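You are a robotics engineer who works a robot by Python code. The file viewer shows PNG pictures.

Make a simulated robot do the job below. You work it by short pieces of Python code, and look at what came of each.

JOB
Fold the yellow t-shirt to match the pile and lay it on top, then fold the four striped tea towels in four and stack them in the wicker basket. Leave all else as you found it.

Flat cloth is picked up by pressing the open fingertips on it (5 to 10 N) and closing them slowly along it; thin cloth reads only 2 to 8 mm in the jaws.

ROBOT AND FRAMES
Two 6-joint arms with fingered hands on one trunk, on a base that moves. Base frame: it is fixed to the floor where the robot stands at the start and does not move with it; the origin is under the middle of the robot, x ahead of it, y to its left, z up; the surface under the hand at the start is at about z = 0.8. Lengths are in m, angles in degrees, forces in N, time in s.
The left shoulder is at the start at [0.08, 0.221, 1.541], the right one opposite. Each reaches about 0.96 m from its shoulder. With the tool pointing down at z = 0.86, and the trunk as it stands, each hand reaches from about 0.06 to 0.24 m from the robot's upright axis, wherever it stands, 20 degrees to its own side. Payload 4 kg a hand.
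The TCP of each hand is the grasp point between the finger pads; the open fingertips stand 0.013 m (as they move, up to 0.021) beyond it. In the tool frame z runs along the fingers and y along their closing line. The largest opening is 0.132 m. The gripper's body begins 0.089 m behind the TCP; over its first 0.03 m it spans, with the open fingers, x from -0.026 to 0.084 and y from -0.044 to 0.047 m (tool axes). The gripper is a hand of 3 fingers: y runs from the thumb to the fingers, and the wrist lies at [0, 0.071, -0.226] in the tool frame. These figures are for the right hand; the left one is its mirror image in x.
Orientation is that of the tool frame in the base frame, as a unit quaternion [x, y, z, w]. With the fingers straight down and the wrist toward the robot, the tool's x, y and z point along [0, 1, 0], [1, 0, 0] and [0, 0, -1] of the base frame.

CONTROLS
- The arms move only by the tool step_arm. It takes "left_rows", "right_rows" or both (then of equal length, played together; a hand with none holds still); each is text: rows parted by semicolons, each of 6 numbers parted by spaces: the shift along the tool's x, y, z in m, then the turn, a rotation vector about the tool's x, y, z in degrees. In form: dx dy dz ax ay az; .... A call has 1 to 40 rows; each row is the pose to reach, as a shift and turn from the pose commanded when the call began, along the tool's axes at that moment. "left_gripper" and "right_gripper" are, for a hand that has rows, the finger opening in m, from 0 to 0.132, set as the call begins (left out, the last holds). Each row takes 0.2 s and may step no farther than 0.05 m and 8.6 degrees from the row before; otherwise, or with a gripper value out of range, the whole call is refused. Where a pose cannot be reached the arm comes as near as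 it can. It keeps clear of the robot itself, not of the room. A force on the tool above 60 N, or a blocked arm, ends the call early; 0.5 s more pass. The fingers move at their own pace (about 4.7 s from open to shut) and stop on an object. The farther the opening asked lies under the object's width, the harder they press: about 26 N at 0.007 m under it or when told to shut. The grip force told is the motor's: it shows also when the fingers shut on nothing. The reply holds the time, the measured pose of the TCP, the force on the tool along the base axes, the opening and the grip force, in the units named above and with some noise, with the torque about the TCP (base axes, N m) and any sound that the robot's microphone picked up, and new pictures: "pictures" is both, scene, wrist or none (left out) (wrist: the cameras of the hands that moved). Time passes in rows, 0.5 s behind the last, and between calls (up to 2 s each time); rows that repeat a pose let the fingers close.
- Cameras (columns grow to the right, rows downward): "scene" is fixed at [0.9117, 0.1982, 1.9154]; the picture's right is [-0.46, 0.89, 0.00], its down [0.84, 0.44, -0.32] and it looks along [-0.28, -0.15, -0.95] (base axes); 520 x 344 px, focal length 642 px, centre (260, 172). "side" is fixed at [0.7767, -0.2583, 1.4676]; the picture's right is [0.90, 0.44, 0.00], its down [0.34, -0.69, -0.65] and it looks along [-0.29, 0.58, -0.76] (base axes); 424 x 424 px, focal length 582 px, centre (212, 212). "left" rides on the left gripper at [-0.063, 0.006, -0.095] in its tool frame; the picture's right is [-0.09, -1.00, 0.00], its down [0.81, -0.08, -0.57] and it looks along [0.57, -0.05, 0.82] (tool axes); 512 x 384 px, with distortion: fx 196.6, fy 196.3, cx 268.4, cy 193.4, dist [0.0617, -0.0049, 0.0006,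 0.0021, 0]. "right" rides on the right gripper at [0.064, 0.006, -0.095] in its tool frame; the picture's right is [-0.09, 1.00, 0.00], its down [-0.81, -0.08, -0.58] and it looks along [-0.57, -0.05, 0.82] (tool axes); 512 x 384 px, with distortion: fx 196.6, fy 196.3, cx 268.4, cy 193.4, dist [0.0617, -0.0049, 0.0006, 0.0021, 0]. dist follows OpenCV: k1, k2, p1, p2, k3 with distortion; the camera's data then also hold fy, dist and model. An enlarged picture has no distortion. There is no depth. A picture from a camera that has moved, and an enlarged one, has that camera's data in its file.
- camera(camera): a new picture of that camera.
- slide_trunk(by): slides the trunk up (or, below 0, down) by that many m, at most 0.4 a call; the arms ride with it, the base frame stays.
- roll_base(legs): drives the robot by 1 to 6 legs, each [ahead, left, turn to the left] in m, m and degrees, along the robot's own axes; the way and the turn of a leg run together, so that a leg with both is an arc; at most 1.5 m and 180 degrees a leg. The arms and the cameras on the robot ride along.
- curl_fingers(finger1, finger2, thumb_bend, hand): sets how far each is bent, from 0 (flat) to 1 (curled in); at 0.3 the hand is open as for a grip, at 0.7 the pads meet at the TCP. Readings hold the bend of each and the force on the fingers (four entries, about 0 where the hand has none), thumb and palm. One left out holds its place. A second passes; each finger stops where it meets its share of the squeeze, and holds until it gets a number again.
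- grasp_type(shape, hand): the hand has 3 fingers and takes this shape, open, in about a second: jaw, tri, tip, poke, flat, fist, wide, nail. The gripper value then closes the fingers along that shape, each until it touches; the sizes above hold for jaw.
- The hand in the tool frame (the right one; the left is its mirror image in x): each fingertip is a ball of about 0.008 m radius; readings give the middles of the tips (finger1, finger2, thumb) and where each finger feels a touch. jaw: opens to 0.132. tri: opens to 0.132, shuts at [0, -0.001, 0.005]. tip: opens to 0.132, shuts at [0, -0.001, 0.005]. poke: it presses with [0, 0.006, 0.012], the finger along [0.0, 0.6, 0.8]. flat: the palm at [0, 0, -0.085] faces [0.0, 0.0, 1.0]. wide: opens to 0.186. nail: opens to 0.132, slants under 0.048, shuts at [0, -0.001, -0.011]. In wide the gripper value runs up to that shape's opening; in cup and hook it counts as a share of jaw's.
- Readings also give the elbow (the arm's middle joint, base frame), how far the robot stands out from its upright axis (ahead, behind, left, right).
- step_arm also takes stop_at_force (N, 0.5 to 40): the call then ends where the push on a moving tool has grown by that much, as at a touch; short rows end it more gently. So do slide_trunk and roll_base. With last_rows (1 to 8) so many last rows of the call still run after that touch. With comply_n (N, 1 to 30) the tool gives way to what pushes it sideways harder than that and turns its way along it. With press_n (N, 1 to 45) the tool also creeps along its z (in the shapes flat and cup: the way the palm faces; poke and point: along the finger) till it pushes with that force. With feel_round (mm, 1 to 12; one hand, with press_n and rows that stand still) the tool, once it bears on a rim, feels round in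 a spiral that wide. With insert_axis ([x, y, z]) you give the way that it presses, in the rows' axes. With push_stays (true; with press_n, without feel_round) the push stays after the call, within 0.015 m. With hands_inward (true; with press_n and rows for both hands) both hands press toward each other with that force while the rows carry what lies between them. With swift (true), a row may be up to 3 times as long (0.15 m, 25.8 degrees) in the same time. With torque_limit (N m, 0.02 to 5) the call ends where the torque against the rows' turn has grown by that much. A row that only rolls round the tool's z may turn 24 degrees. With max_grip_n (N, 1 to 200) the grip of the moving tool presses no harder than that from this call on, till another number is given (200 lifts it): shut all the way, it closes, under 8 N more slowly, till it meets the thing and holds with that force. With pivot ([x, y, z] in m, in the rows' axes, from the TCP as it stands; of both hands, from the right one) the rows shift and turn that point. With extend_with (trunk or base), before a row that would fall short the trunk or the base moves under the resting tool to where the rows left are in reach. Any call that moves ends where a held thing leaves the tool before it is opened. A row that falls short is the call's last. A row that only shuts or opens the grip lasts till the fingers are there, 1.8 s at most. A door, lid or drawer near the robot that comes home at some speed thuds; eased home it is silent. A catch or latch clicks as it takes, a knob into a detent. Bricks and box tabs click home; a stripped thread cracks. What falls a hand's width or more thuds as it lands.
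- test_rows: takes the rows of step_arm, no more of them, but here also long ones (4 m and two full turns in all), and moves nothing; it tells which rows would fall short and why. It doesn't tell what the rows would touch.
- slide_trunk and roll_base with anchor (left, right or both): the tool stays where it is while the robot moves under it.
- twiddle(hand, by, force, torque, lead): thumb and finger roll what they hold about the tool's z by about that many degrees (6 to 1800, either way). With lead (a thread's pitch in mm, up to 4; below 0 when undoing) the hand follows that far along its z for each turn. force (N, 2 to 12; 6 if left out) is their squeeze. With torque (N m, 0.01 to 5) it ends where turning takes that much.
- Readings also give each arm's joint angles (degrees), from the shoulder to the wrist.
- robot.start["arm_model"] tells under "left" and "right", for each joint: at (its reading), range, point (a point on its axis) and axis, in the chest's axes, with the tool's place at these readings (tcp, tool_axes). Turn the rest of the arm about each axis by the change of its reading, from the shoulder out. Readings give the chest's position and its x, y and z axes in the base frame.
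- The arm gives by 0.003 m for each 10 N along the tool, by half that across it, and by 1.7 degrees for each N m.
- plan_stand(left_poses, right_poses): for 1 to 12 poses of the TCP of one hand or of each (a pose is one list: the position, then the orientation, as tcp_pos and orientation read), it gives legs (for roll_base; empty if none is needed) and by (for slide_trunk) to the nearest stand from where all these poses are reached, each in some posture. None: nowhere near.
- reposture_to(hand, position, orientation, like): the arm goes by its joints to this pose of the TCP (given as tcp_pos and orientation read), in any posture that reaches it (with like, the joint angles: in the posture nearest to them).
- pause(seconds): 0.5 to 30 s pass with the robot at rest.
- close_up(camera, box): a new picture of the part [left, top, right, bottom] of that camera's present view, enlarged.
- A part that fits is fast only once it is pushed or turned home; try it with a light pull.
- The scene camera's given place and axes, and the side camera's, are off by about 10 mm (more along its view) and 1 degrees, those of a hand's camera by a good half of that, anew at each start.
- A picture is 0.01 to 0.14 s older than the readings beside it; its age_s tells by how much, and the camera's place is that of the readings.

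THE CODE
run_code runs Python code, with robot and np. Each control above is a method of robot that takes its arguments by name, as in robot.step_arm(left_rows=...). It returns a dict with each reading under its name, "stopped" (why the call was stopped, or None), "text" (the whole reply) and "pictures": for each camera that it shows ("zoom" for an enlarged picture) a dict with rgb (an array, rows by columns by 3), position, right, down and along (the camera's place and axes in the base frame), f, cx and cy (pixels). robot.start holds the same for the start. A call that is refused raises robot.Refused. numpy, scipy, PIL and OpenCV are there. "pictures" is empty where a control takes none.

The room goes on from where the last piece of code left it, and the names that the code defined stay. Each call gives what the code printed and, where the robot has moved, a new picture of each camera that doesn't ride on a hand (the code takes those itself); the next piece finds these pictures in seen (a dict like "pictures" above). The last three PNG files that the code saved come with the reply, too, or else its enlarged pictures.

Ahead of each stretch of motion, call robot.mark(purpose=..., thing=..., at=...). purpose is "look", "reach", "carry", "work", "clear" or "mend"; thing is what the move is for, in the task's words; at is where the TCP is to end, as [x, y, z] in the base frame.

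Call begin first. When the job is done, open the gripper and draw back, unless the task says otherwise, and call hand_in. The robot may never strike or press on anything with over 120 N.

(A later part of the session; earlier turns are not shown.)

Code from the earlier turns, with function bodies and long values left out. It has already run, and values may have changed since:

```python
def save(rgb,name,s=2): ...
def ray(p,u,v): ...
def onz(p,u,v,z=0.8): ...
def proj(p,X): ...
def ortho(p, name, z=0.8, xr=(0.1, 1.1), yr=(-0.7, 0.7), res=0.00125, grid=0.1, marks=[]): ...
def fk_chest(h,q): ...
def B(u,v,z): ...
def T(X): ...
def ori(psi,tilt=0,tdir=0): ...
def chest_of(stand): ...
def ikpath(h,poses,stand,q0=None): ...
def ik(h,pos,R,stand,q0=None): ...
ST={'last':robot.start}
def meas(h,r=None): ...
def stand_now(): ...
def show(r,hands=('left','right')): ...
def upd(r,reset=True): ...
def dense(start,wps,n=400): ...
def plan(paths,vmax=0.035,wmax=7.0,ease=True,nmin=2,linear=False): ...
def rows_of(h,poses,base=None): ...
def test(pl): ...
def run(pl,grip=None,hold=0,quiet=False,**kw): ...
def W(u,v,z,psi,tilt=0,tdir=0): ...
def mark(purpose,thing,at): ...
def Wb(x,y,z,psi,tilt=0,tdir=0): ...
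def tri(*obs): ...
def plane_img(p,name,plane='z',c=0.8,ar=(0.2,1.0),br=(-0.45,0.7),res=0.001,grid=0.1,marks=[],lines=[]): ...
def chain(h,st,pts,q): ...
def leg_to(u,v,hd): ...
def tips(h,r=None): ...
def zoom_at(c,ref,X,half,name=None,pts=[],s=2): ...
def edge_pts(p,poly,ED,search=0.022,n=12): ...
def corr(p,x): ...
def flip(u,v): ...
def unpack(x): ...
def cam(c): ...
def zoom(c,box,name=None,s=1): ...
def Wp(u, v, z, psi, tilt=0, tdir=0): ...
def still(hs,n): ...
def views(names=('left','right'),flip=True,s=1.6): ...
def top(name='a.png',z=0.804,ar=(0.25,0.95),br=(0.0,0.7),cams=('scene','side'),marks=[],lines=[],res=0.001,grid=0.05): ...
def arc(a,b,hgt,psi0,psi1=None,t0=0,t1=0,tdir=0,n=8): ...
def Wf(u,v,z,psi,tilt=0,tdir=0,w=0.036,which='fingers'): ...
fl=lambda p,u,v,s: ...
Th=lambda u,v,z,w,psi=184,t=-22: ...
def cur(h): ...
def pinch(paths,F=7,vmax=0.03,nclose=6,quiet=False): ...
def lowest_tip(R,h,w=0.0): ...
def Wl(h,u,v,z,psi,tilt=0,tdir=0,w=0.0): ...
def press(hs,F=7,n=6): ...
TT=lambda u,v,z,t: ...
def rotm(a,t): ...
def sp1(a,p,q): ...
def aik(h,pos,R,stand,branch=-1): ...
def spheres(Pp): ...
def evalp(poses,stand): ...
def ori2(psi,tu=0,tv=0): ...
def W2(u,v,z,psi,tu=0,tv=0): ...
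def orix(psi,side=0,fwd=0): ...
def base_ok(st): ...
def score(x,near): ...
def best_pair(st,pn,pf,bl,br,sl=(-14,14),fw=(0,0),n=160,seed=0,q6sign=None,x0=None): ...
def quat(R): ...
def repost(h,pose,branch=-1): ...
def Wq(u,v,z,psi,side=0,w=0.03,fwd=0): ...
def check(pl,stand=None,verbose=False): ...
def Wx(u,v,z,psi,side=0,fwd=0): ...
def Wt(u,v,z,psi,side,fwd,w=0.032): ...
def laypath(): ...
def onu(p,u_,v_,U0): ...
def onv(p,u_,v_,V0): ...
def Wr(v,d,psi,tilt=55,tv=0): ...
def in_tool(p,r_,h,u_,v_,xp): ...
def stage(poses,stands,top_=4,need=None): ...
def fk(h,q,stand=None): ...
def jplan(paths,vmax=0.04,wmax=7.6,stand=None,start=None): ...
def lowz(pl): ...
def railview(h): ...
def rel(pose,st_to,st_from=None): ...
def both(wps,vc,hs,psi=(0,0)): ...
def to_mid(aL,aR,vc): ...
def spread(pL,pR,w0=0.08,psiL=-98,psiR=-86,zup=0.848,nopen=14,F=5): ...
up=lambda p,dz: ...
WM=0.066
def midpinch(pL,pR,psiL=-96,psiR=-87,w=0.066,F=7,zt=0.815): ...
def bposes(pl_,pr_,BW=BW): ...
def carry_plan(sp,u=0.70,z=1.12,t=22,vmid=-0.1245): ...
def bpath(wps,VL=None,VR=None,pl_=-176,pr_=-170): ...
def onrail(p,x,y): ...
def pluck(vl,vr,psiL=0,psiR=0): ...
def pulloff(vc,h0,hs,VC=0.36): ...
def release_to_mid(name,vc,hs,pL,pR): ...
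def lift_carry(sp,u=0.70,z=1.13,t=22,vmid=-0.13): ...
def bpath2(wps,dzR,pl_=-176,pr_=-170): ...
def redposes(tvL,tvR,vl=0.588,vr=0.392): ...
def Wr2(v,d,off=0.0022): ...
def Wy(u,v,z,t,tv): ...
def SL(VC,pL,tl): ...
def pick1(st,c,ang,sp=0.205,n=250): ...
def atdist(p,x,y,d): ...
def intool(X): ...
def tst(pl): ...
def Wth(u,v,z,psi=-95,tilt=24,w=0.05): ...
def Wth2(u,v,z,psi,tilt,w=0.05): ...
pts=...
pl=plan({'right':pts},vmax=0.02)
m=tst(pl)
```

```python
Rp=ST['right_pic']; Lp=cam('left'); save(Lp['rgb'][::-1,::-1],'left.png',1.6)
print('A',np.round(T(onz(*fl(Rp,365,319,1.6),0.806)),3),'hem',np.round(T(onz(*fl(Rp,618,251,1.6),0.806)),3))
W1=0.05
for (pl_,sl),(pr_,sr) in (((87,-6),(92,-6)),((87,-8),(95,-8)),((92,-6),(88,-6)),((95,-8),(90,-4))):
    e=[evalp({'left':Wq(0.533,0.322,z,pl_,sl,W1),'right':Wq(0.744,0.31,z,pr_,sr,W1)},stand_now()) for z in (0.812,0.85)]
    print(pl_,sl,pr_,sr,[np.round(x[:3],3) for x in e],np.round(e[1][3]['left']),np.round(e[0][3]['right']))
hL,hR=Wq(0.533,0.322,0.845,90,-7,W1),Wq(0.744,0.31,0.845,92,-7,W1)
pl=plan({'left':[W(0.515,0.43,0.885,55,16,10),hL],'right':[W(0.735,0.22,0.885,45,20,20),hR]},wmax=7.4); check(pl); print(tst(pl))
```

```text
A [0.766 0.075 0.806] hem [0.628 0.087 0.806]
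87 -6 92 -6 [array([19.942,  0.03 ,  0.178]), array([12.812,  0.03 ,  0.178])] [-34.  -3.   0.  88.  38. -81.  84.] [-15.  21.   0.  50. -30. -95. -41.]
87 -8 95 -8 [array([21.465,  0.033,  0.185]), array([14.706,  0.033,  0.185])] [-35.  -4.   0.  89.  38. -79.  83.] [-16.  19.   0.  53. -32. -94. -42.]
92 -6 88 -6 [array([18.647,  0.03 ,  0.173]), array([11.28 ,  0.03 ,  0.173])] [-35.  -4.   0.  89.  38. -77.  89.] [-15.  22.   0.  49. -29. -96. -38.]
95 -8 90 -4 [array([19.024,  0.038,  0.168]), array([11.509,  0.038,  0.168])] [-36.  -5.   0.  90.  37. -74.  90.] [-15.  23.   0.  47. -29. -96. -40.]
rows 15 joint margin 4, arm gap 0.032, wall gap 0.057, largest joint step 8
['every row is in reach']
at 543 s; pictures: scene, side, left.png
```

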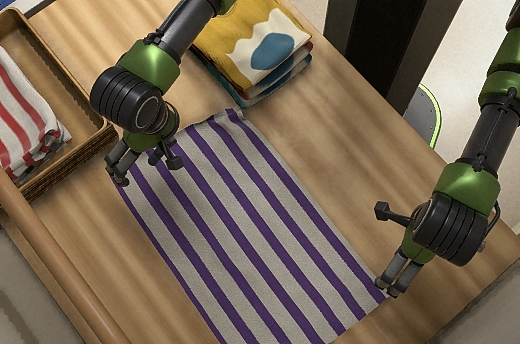

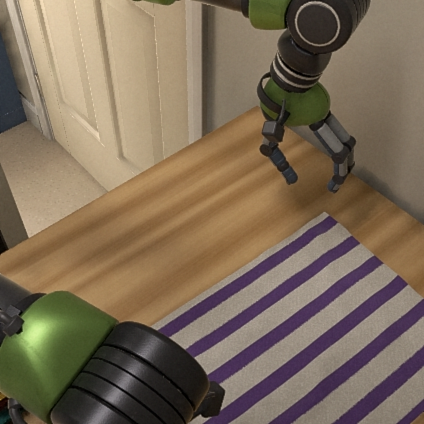

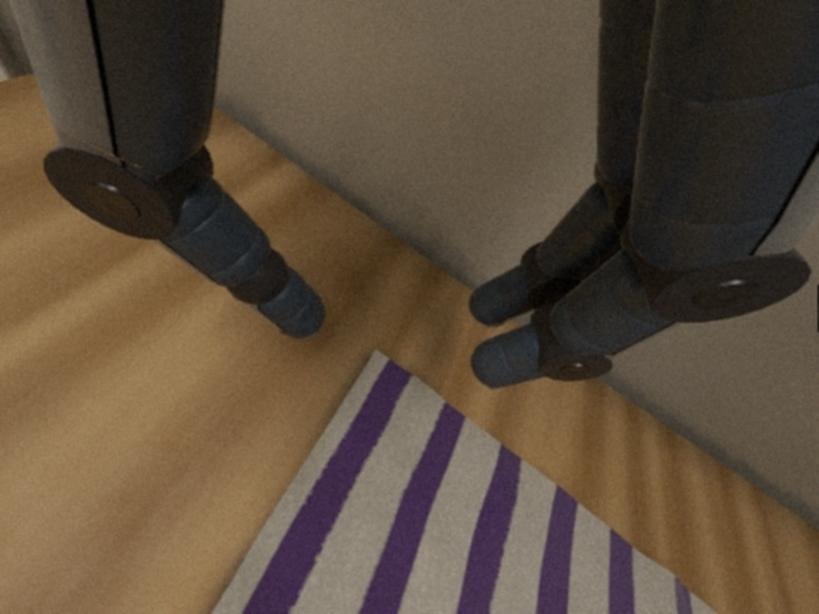

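```python
pN,pF=(0.533,0.3275),(0.744,0.3125)
hL,hR=Wq(*pN,0.845,89,-7,W1),Wq(*pF,0.845,91,-7,W1)
pl=plan({'left':[W(0.515,0.43,0.885,55,18,20),hL],'right':[W(0.735,0.22,0.885,45,22,25),hR]},wmax=7.4); check(pl)
def pairp(cu,cv,z,ang,tilt,sp,tdo=0):
    d=np.array([np.cos(np.radians(ang)),np.sin(np.radians(ang))])*sp/2
    return W(cu-d[0],cv-d[1],z,ang+90,tilt,ang+90+tdo),W(cu+d[0],cv+d[1],z,ang+90,tilt,ang+90+tdo)
LP=[pairp(0.638,0.32,0.92,-4,22,0.211,-20),pairp(0.645,0.325,1.04,-12,42,0.211,-20),pairp(0.70,0.34,1.09,-50,54,0.211,-5),pairp(0.775,0.35,1.075,-90,56,0.211)]
LAY2=[(0.76,1.015,53),(0.645,0.915,45),(0.55,0.84,38),(0.525,0.828,36)]
for a,b in LP+list(zip(*both(LAY2,0.35,0.1055).values()))+[(Wq(0.53,0.35,0.812,-96,6,WM),Wq(0.695,0.35,0.812,-87,-3,WM))]:
    e=evalp({'left':a,'right':b},stand_now()); print(np.round(e[:3],3),np.round(e[3]['left']),np.round(e[3]['right']))
mark('reach','purple tea towel',Wq(*pN,0.812,89,-7,W1)[0])
r=run(pl)
top('a.png',z=0.806,ar=(0.44,0.88),br=(0.04,0.62),res=0.001,cams=('scene','left','right'))
```

```text
rows 15 joint margin 6, arm gap 0.032, wall gap 0.058, largest joint step 8
[11.418  0.03   0.184] [-46.  -4.   0. 101.  18. -87. 100.] [  -9.    7.    0.   88.  -19. -104.  -47.]
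[10.154  0.039  0.193] [ -54.   -4.    0.  118.   -2. -101.   97.] [  -4.   -1.    0.  115.  -10. -105.  -43.]
[9.093 0.028 0.176] [ -41.    1.    0.  117.   -8. -106.   46.] [   0.   -7.    0.  125.   -2. -104.  -10.]
[12.23   0.027  0.138] [-25.  16.   0.  95.   2. -95.  -5.] [ -11.   -5.    0.  120.  -11. -103.   37.]
[18.731  0.027  0.138] [-25.  14.   0.  89.   1. -90.  -5.] [-11.  -8.   0. 114.  -9. -96.  40.]
[26.83   0.027  0.138] [-23.  -0.   0.  92.   1. -87.  -6.] [-24. -17.   0. 108.  -4. -88.  54.]
[31.448  0.027  0.138] [-22.  -9.   0.  90.  -0. -84.  -8.] [-38. -21.   0. 100.   2. -80.  67.]
[31.243  0.027  0.138] [-22. -11.   0.  91.  -0. -84.  -8.] [-42. -21.   0.  99.   4. -79.  71.]
[30.257  0.021  0.17 ] [-50.  -0.   0.  78. -38. -85. -68.] [ -8.   9.   0.  67.  38. -60. 111.]
t=546.1 stopped=None stand=[ 0.198  0.181 29.9    1.525]
 left uvz=[0.533 0.327 0.851] psi=89 zax=[ 0.12  0.04 -0.99] F=[-0.4  0.4  0.3] w=0.0496 g=0.0 q=[-34  -4   0  88  38 -79  84] ff=[0.0, 0.0, 0.0, 0.1, 0.0, 0.0]
 right uvz=[0.744 0.313 0.851] psi=91 zax=[ 0.12  0.05 -0.99] F=[ 0.9 -0.5 -1.7] w=0.0496 g=0.0 q=[ -16   18    0   61  -30 -102  -43] ff=[0.1, 0.0, 0.0, 0.0, 0.0, 0.0]
at 546 s; pictures: scene, side, a.png
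```

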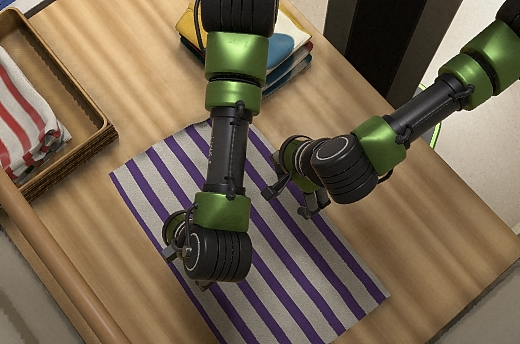

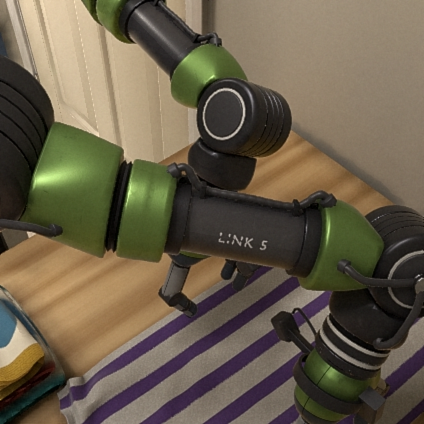

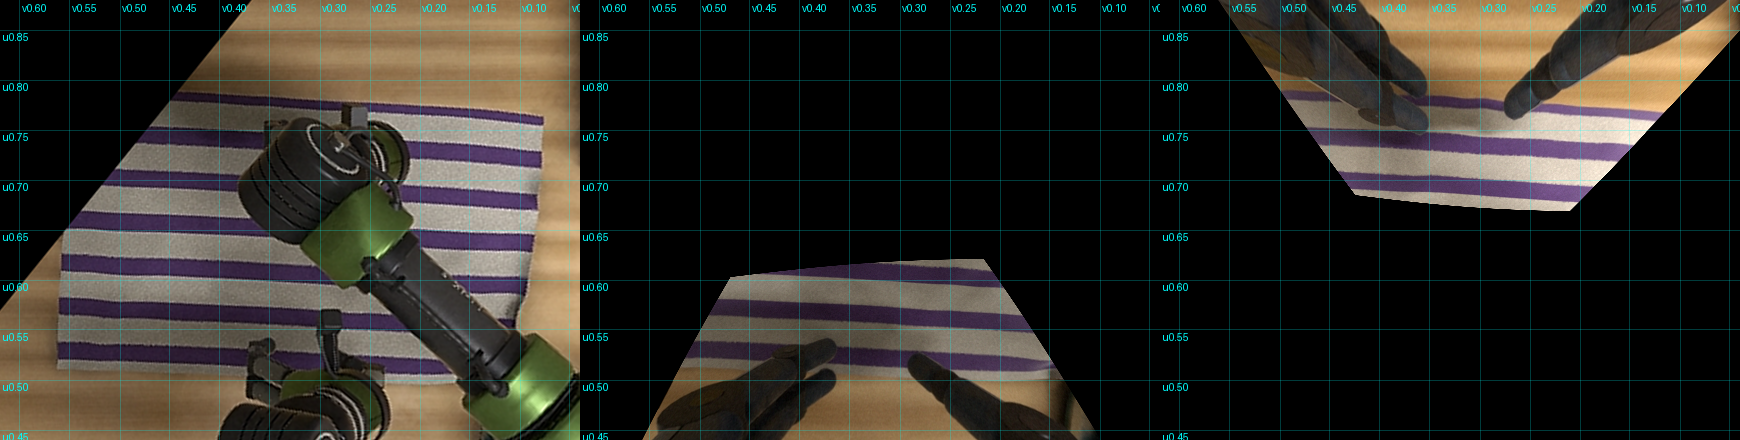

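```python
aL,aR=Wq(0.537,0.3275,0.8145,89,-6,W1),Wq(0.747,0.3125,0.8145,91,-6,W1)
r=run(plan({'left':[aL],'right':[aR]},vmax=0.022),quiet=True)
press(('left','right'),7,5)
r=run(still(('left','right'),10),grip={'left':0.0,'right':0.0},press_n=7)
top('a.png',z=0.806,ar=(0.44,0.88),br=(0.04,0.62),res=0.001)
views()
print(r['left_fingertips'],r['right_fingertips'])
```

```text
t=548.8 stopped=None stand=[ 0.198  0.181 29.9    1.525]
 left uvz=[0.538 0.327 0.816] psi=89 zax=[ 0.11  0.03 -0.99] F=[-0.5 -0.   7.6] w=0.0497 g=0.2 q=[-33  -1   0  79  40 -75  80] ff=[0.0, 0.1, 0.0, 0.1, 1.7, 0.1]
 right uvz=[0.748 0.313 0.816] psi=91 zax=[ 0.11  0.04 -0.99] F=[-0.4  0.4  6.4] w=0.0503 g=0.0 q=[-15  23   0  48 -30 -95 -39] ff=[0.1, 0.0, 0.0, 0.0, 1.3, 0.0]
t=553.4 stopped=None stand=[ 0.198  0.181 29.9    1.525]
 left uvz=[0.538 0.328 0.817] psi=89 zax=[ 0.11  0.04 -0.99] F=[-0.2 -0.5  6.9] w=0.0000 g=25.7 q=[-33  -1   0  79  39 -75  80] ff=[0.0, 0.0, 0.1, 0.0, 0.0, 0.0]
 right uvz=[0.748 0.315 0.816] psi=91 zax=[ 0.1   0.05 -0.99] F=[-0.   0.3  7.9] w=0.0000 g=26.1 q=[-15  23   0  47 -30 -94 -40] ff=[2.1, 0.0, 0.0, 0.1, 0.1, 0.0]
[[-0.0117, 0.0036, 0.0062], [0.0121, 0.0041, 0.0055], [-0.0007, -0.011, 0.0038]] [[0.0124, 0.0021, 0.0043], [-0.0116, 0.0017, 0.0052], [0.0006, -0.0085, 0.0037]]
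at 553 s; pictures: scene, side, a.png, left.png, right.png
```

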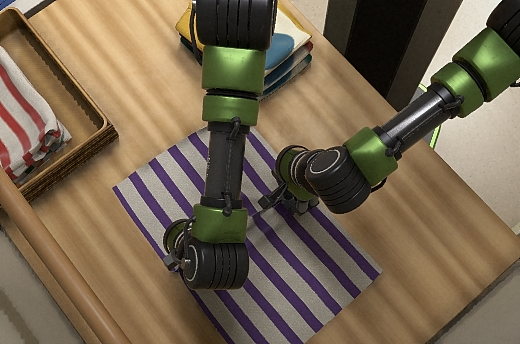

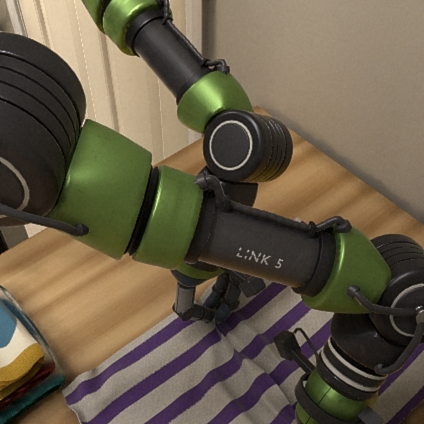

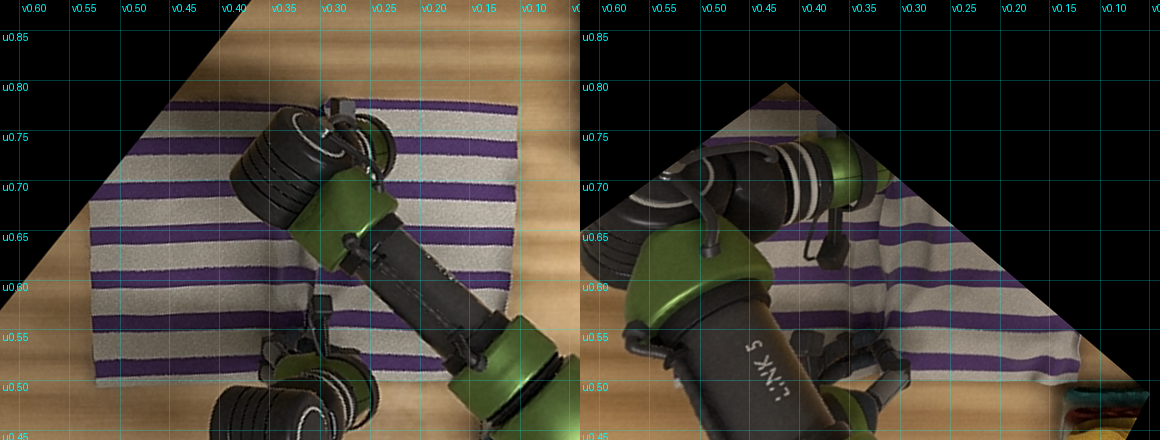

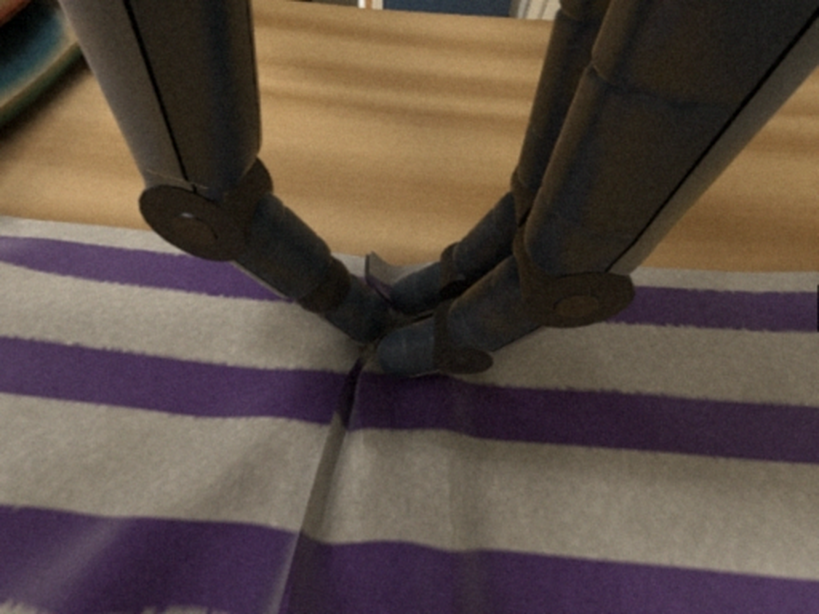

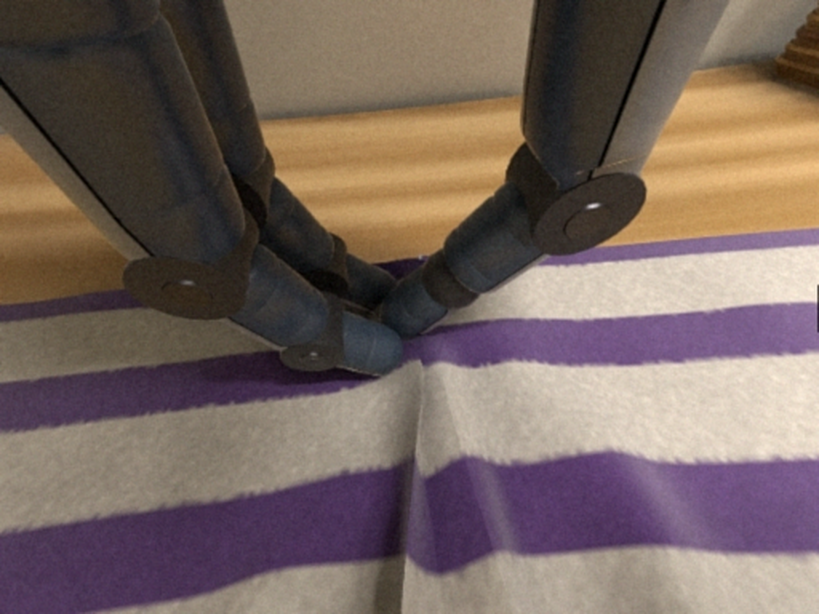

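```python
p=zoom('left',(200,100,350,240)); save(p['rgb'][::-1,::-1],'z1.png',1.8)
p=zoom('right',(190,100,340,240)); save(p['rgb'][::-1,::-1],'z2.png',1.8)
zoom('side',(170,280,320,424),'z3.png',1.8)
```

```text
at 553 s; pictures: z1.png, z2.png, z3.png
```

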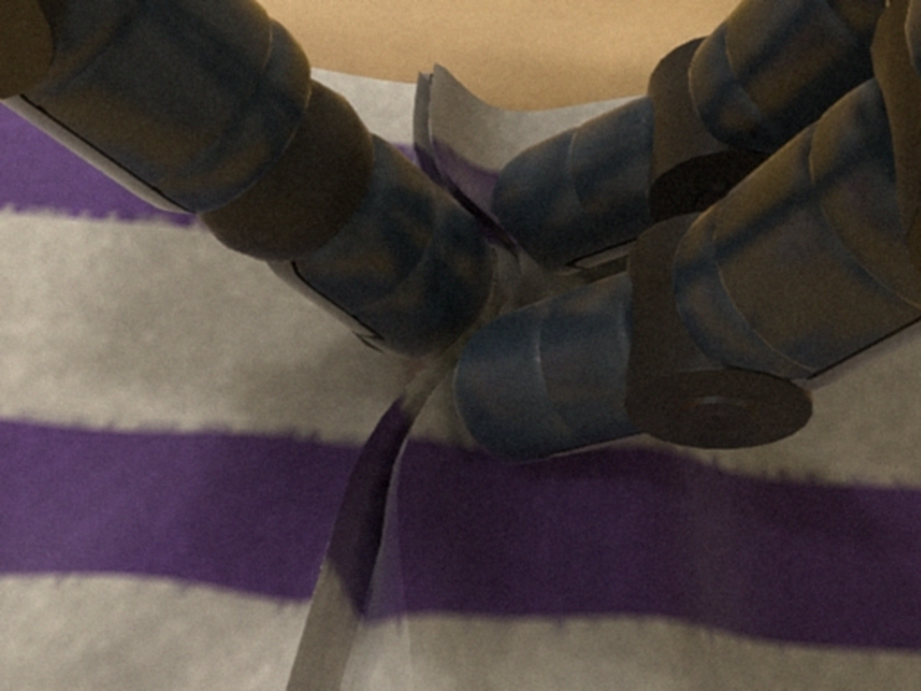

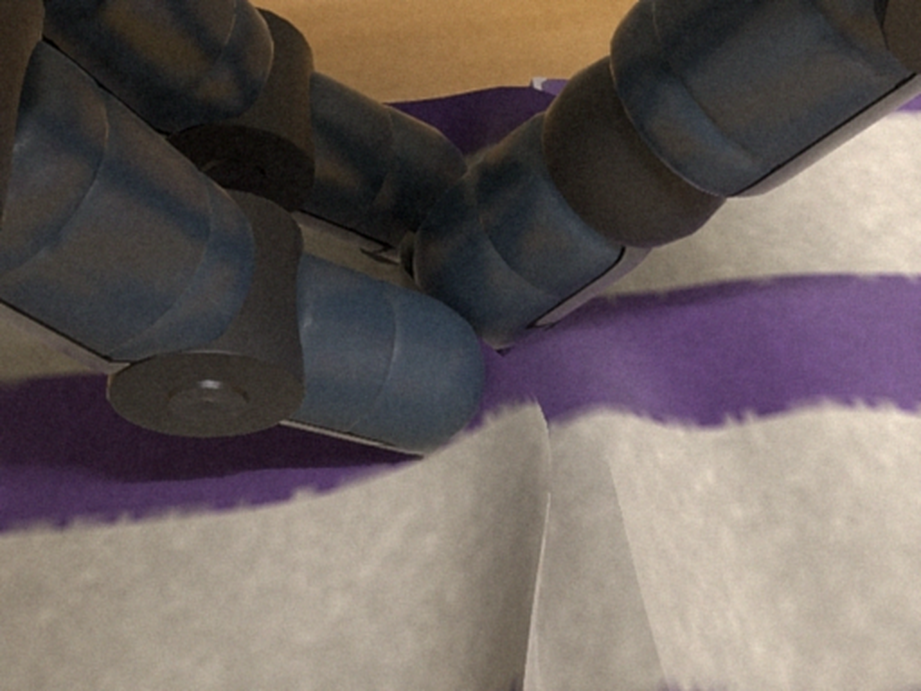

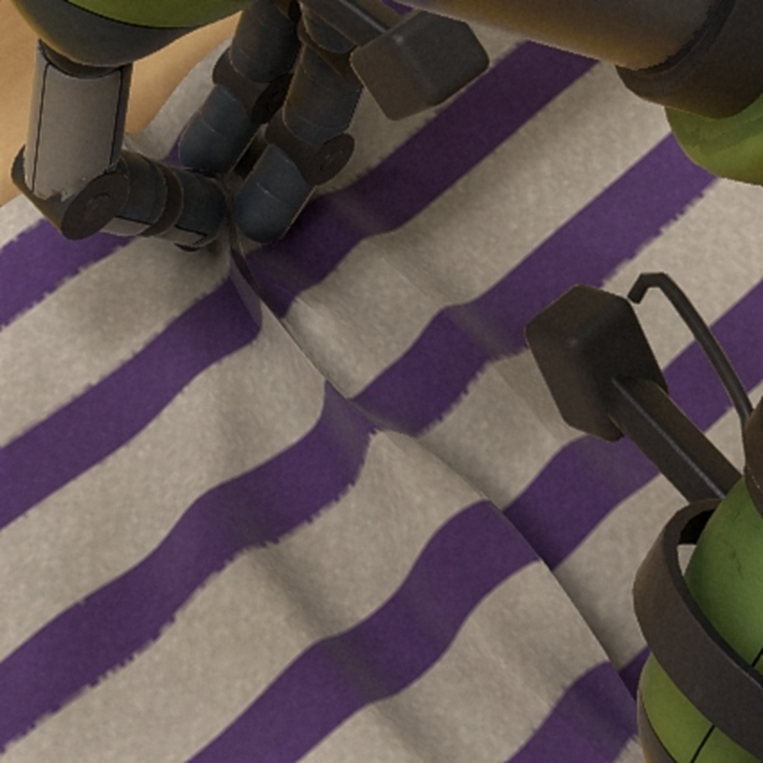

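```python
mark('mend','purple tea towel',aR[0])
r=run(still(('right',),10),grip={'right':0.05},press_n=6)
top('a.png',z=0.806,ar=(0.44,0.88),br=(0.04,0.62),res=0.001)
views(('right',))
```

```text
t=556.2 stopped=None stand=[ 0.198  0.181 29.9    1.525]
 right uvz=[0.748 0.315 0.816] psi=91 zax=[ 0.1   0.04 -0.99] F=[-0.3  2.5  5.6] w=0.0505 g=0.0 q=[-15  23   0  47 -30 -95 -39] ff=[0.0, 0.0, 0.0, 0.0, 6.4, 0.0]
at 556 s; pictures: scene, side, a.png, right.png
```

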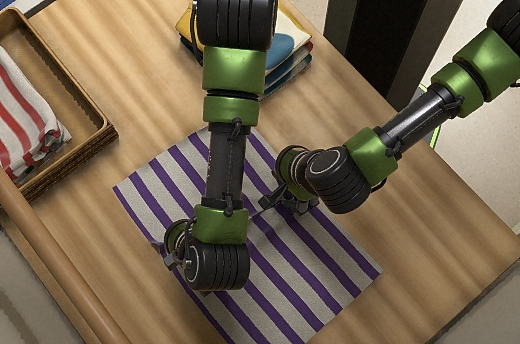

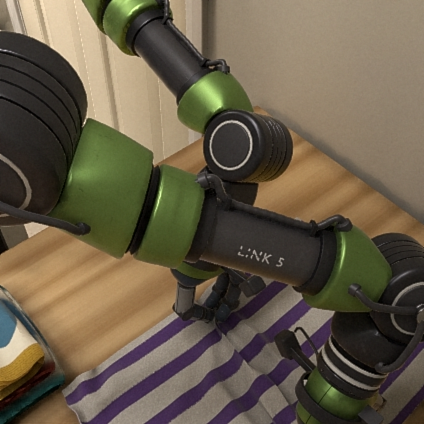

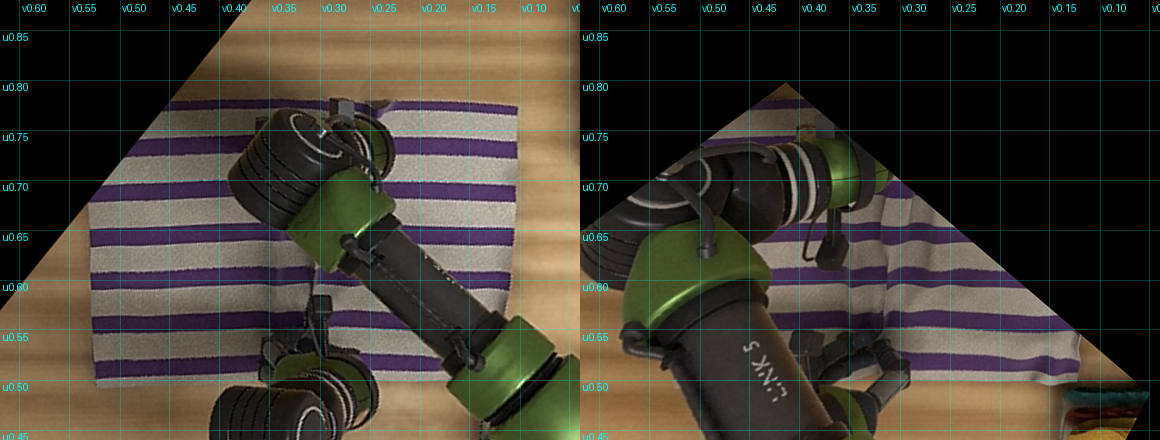

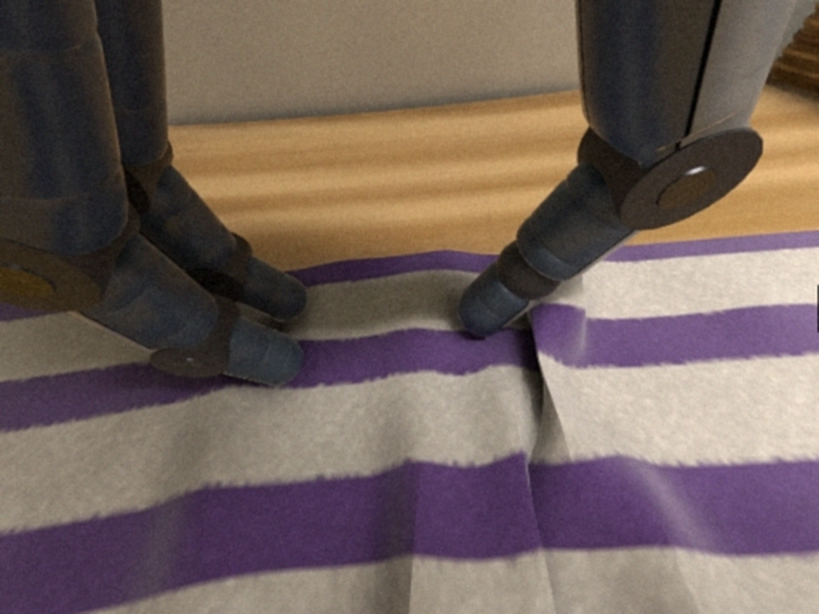

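```python
gl=(B(0.548,0.328,0.878),ori(89,10,50))
pl=plan({'left':[gl]},vmax=0.016); check(pl)
r=run(pl)
views()
zoom('side',(130,260,330,424),'z3.png',1.8)
```

```text
rows 7 joint margin 20, arm gap 0.020, wall gap 0.173, largest joint step 3
t=558.1 stopped=None stand=[ 0.198  0.181 29.9    1.525]
 left uvz=[0.547 0.328 0.877] psi=89 zax=[ 0.11  0.13 -0.98] F=[-0.2 -0.4 -1. ] w=0.0000 g=11.8 q=[-37  -2   0  91  32 -82  91] ff=[0.1, 0.0, 0.0, 0.0, 0.0, 0.1]
at 558 s; pictures: scene, side, left.png, right.png, z3.png
```

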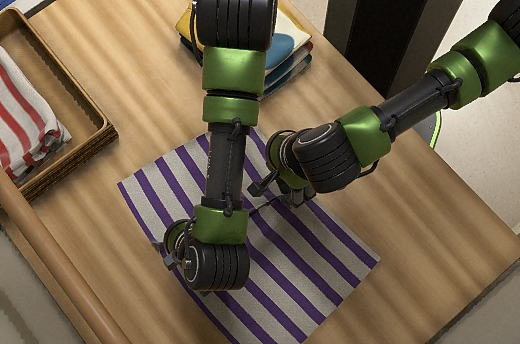

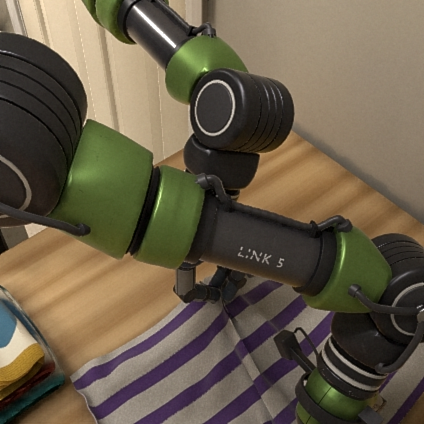

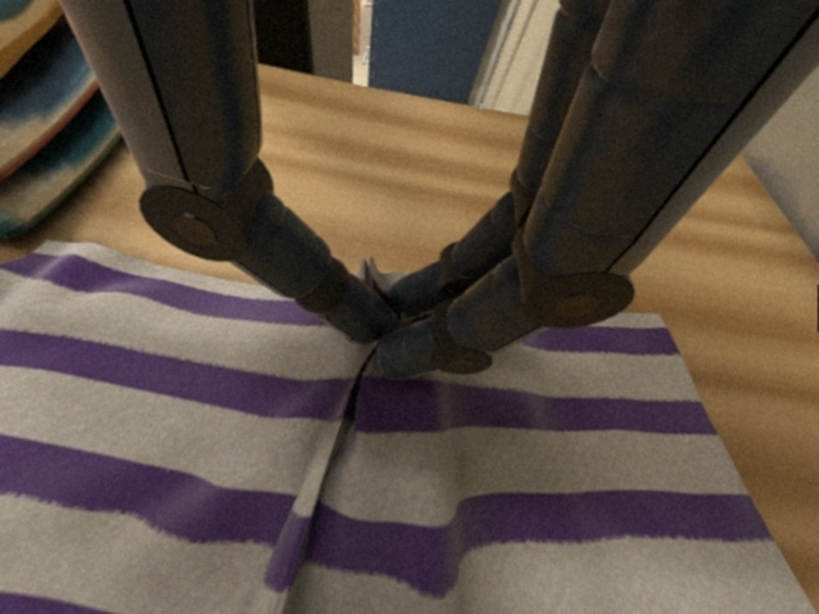

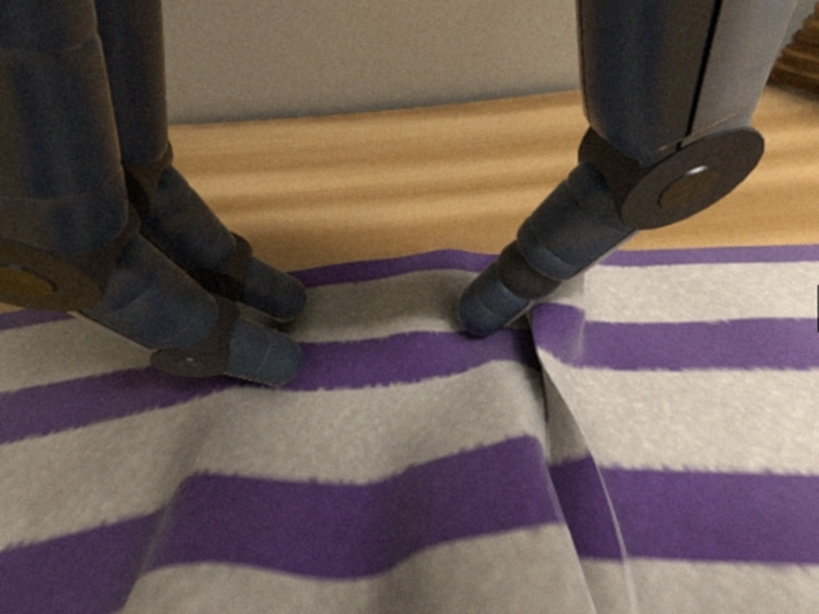

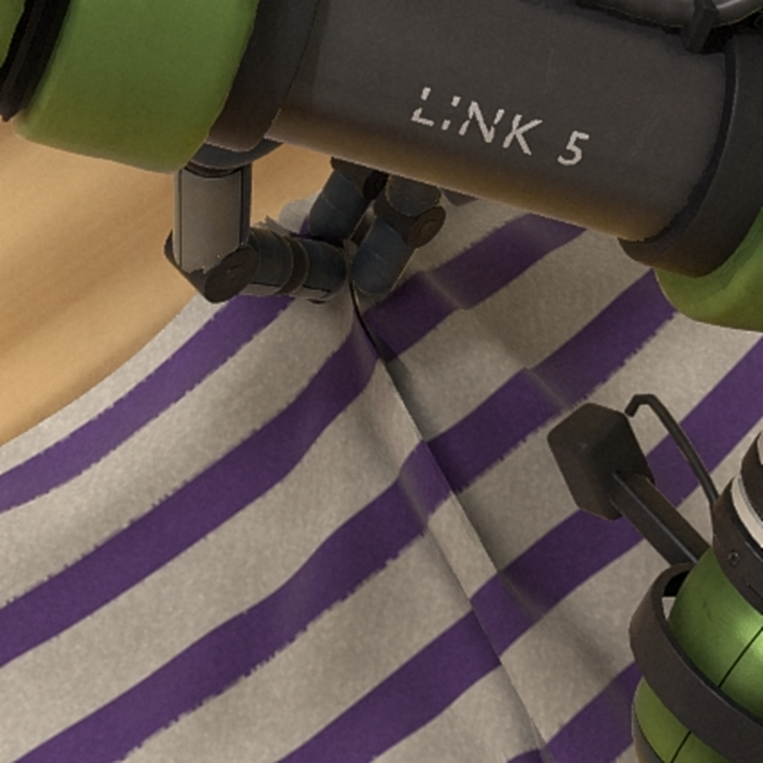

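```python
gl=(B(0.553,0.328,0.925),ori(89,18,55)); gr=Wq(0.752,0.305,0.85,91,-7,0.06)
pl=plan({'left':[gl],'right':[gr]},vmax=0.012); check(pl); print(tst(pl))
r=run(pl,grip={'right':0.06})
views()
top('a.png',z=0.806,ar=(0.44,0.88),br=(0.04,0.62),res=0.001,cams=('scene','side','right'))
```

```text
rows 7 joint margin 13, arm gap 0.010, wall gap 0.172, largest joint step 3
['every row is in reach']
t=560.3 stopped=None stand=[ 0.198  0.181 29.9    1.525]
 left uvz=[0.554 0.328 0.924] psi=91 zax=[ 0.17  0.26 -0.95] F=[-0.3  0.2 -0.7] w=0.0000 g=11.8 q=[-42  -3   0 101  23 -84  98] ff=[0.1, 0.0, 0.0, 0.0, 0.1, 0.0]
 right uvz=[0.751 0.303 0.853] psi=91 zax=[ 0.12  0.04 -0.99] F=[ 0.4 -0.6 -1. ] w=0.0599 g=0.1 q=[ -14   18    0   62  -32 -102  -45] ff=[0.1, 0.0, 0.0, 0.1, 0.0, 0.0]
at 560 s; pictures: scene, side, left.png, right.png, a.png
```

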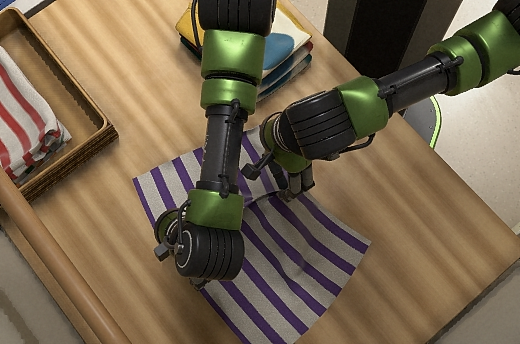

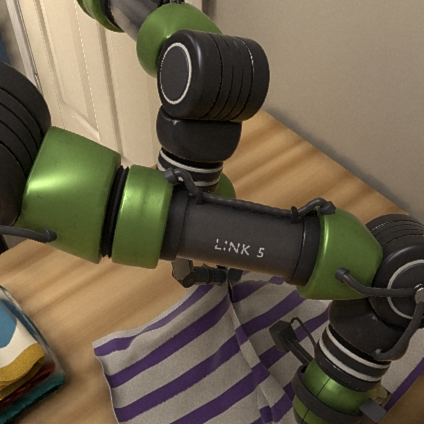

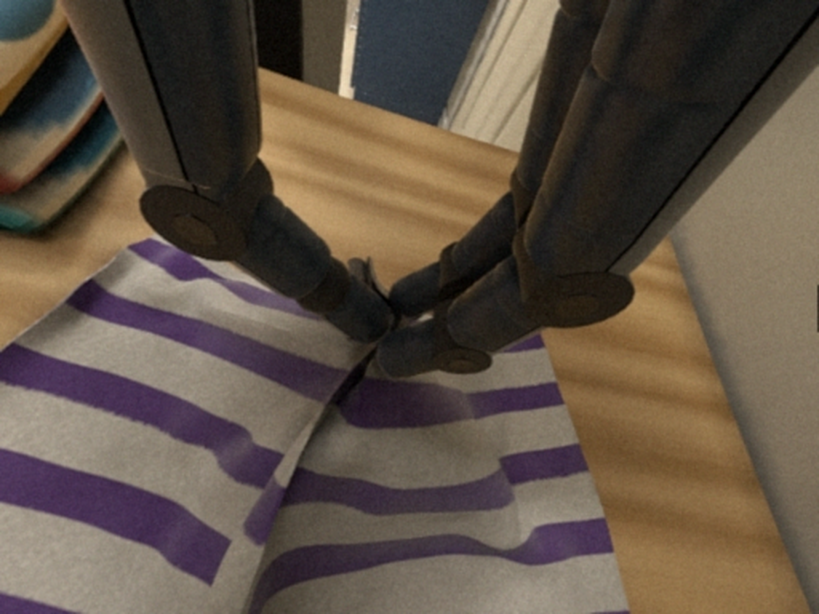

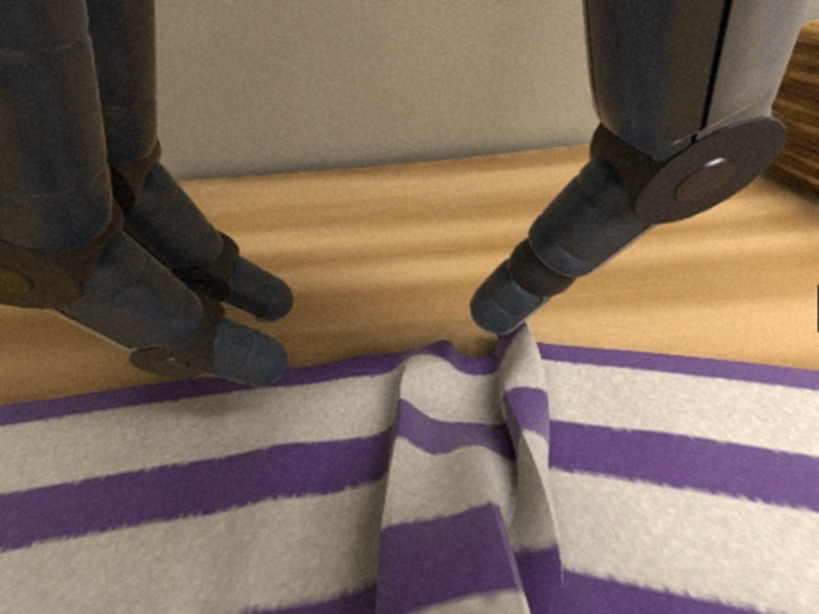

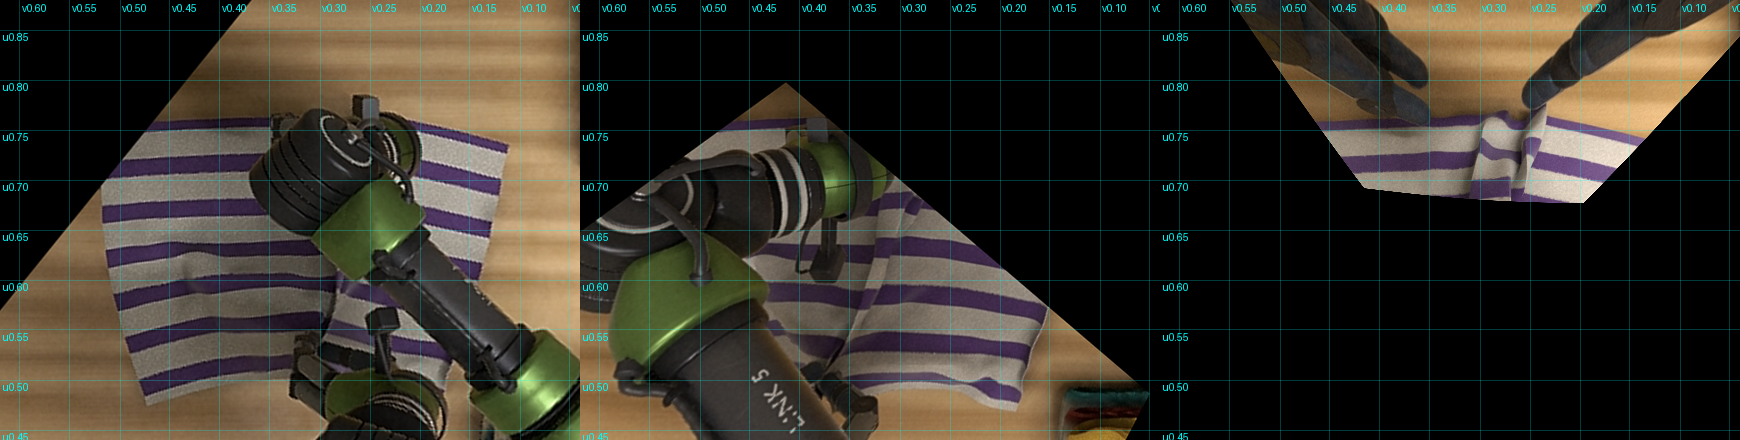

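```python
Rp=ST['right_pic']
for nm,a,z in (('left foot',(388,446),0.806),('valley',(506,442),0.809),('2nd foot',(550,445),0.806),('edge',(380,365),0.806)):
    print(nm,np.round(T(onz(*fl(Rp,*a,1.6),z)),3))
gl=(B(0.546,0.328,0.905),ori(89,15,50)); gr=Wq(0.737,0.296,0.815,88,-5,0.046)
pl=plan({'left':[gl],'right':[gr]},vmax=0.012,nmin=5); check(pl); print(tst(pl))
print([np.round(T(gr[0]+gr[1]@np.array(t)),3) for t in ([0.012,0.031,0.005],[-0.012,0.031,0.005],[0,-0.032,0.004])])
```

```text
left foot [0.725 0.305 0.806]
valley [0.722 0.262 0.809]
2nd foot [0.72  0.246 0.806]
edge [0.76  0.307 0.806]
rows 6 joint margin 14, arm gap 0.008, wall gap 0.174, largest joint step 2
['every row is in reach']
[array([0.727, 0.328, 0.815]), array([0.75 , 0.327, 0.817]), array([0.736, 0.264, 0.815])]
at 560 s; pictures: scene, side
```

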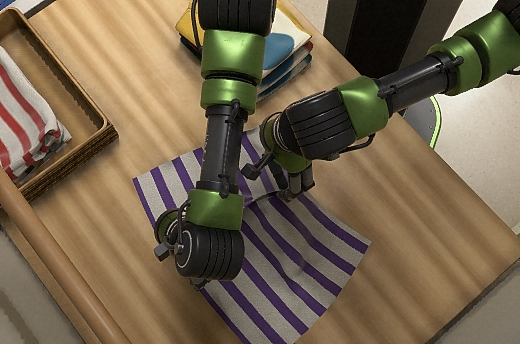

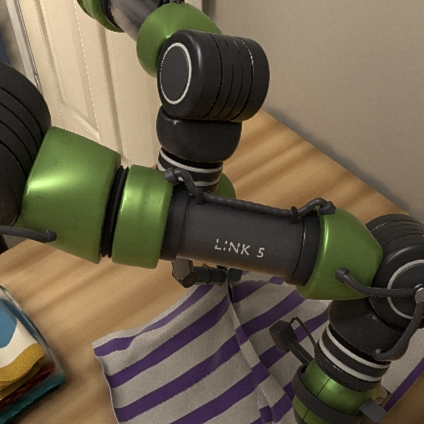

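```python
gl=(B(0.546,0.328,0.91),ori(89,15,50)); gr=Wq(0.733,0.2955,0.8148,88,-5,0.046)
r=run(plan({'left':[gl],'right':[gr]},vmax=0.012,nmin=5),grip={'right':0.046},quiet=True)
press(('right',),5,4)
views(('right',))
```

```text
t=563.0 stopped=None stand=[ 0.198  0.181 29.8    1.525]
 right uvz=[0.734 0.296 0.816] psi=88 zax=[ 0.09  0.03 -1.  ] F=[-0.3 -1.2  4.9] w=0.0461 g=0.1 q=[-14  19   0  53 -29 -98 -40] ff=[0.1, 0.0, 0.1, 0.1, 0.0, 0.0]
at 563 s; pictures: scene, side, right.png
```

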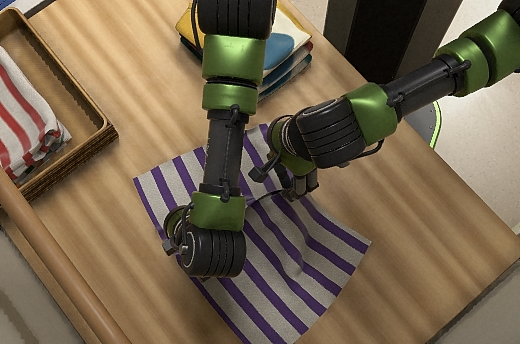

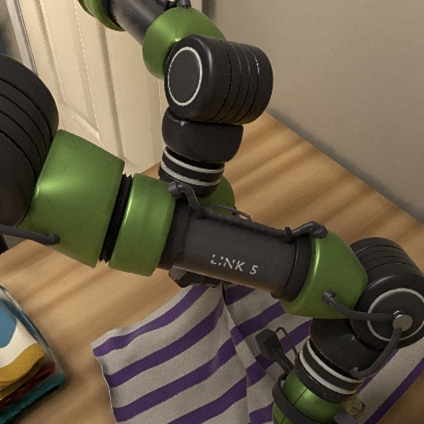

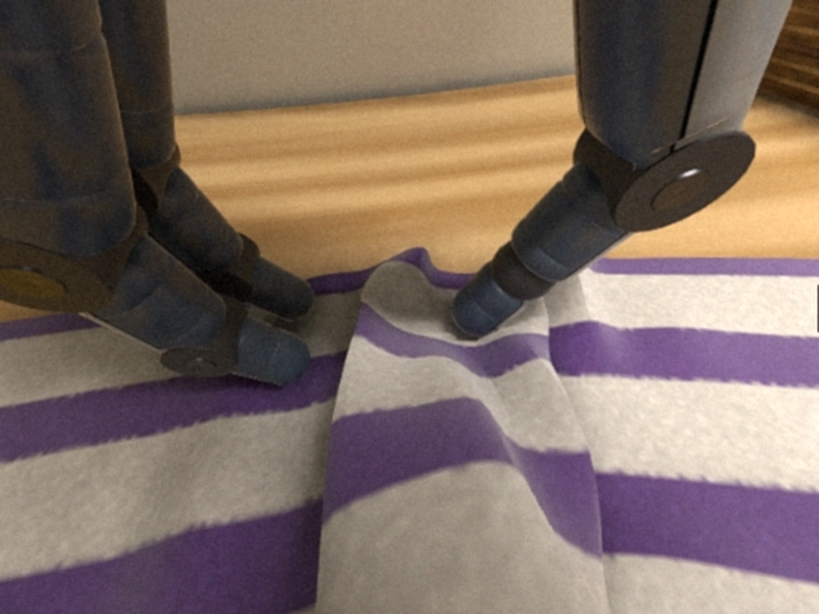

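```python
r=run(still(('right',),9),grip={'right':0.0},press_n=5)
views(('right',)); print(r['right_fingertips'])
top('a.png',z=0.806,ar=(0.44,0.88),br=(0.04,0.62),res=0.001)
```

```text
t=567.2 stopped=None stand=[ 0.198  0.181 29.9    1.525]
 right uvz=[0.734 0.297 0.816] psi=88 zax=[ 0.09  0.04 -1.  ] F=[-0.5  0.3  6. ] w=0.0000 g=25.9 q=[-14  19   0  54 -28 -98 -40] ff=[0.1, 0.1, 0.0, 0.0, 0.1, 0.1]
[[0.0118, 0.002, 0.0051], [-0.0121, 0.0027, 0.0059], [0.0, -0.0084, 0.0034]]
at 567 s; pictures: scene, side, right.png, a.png
```

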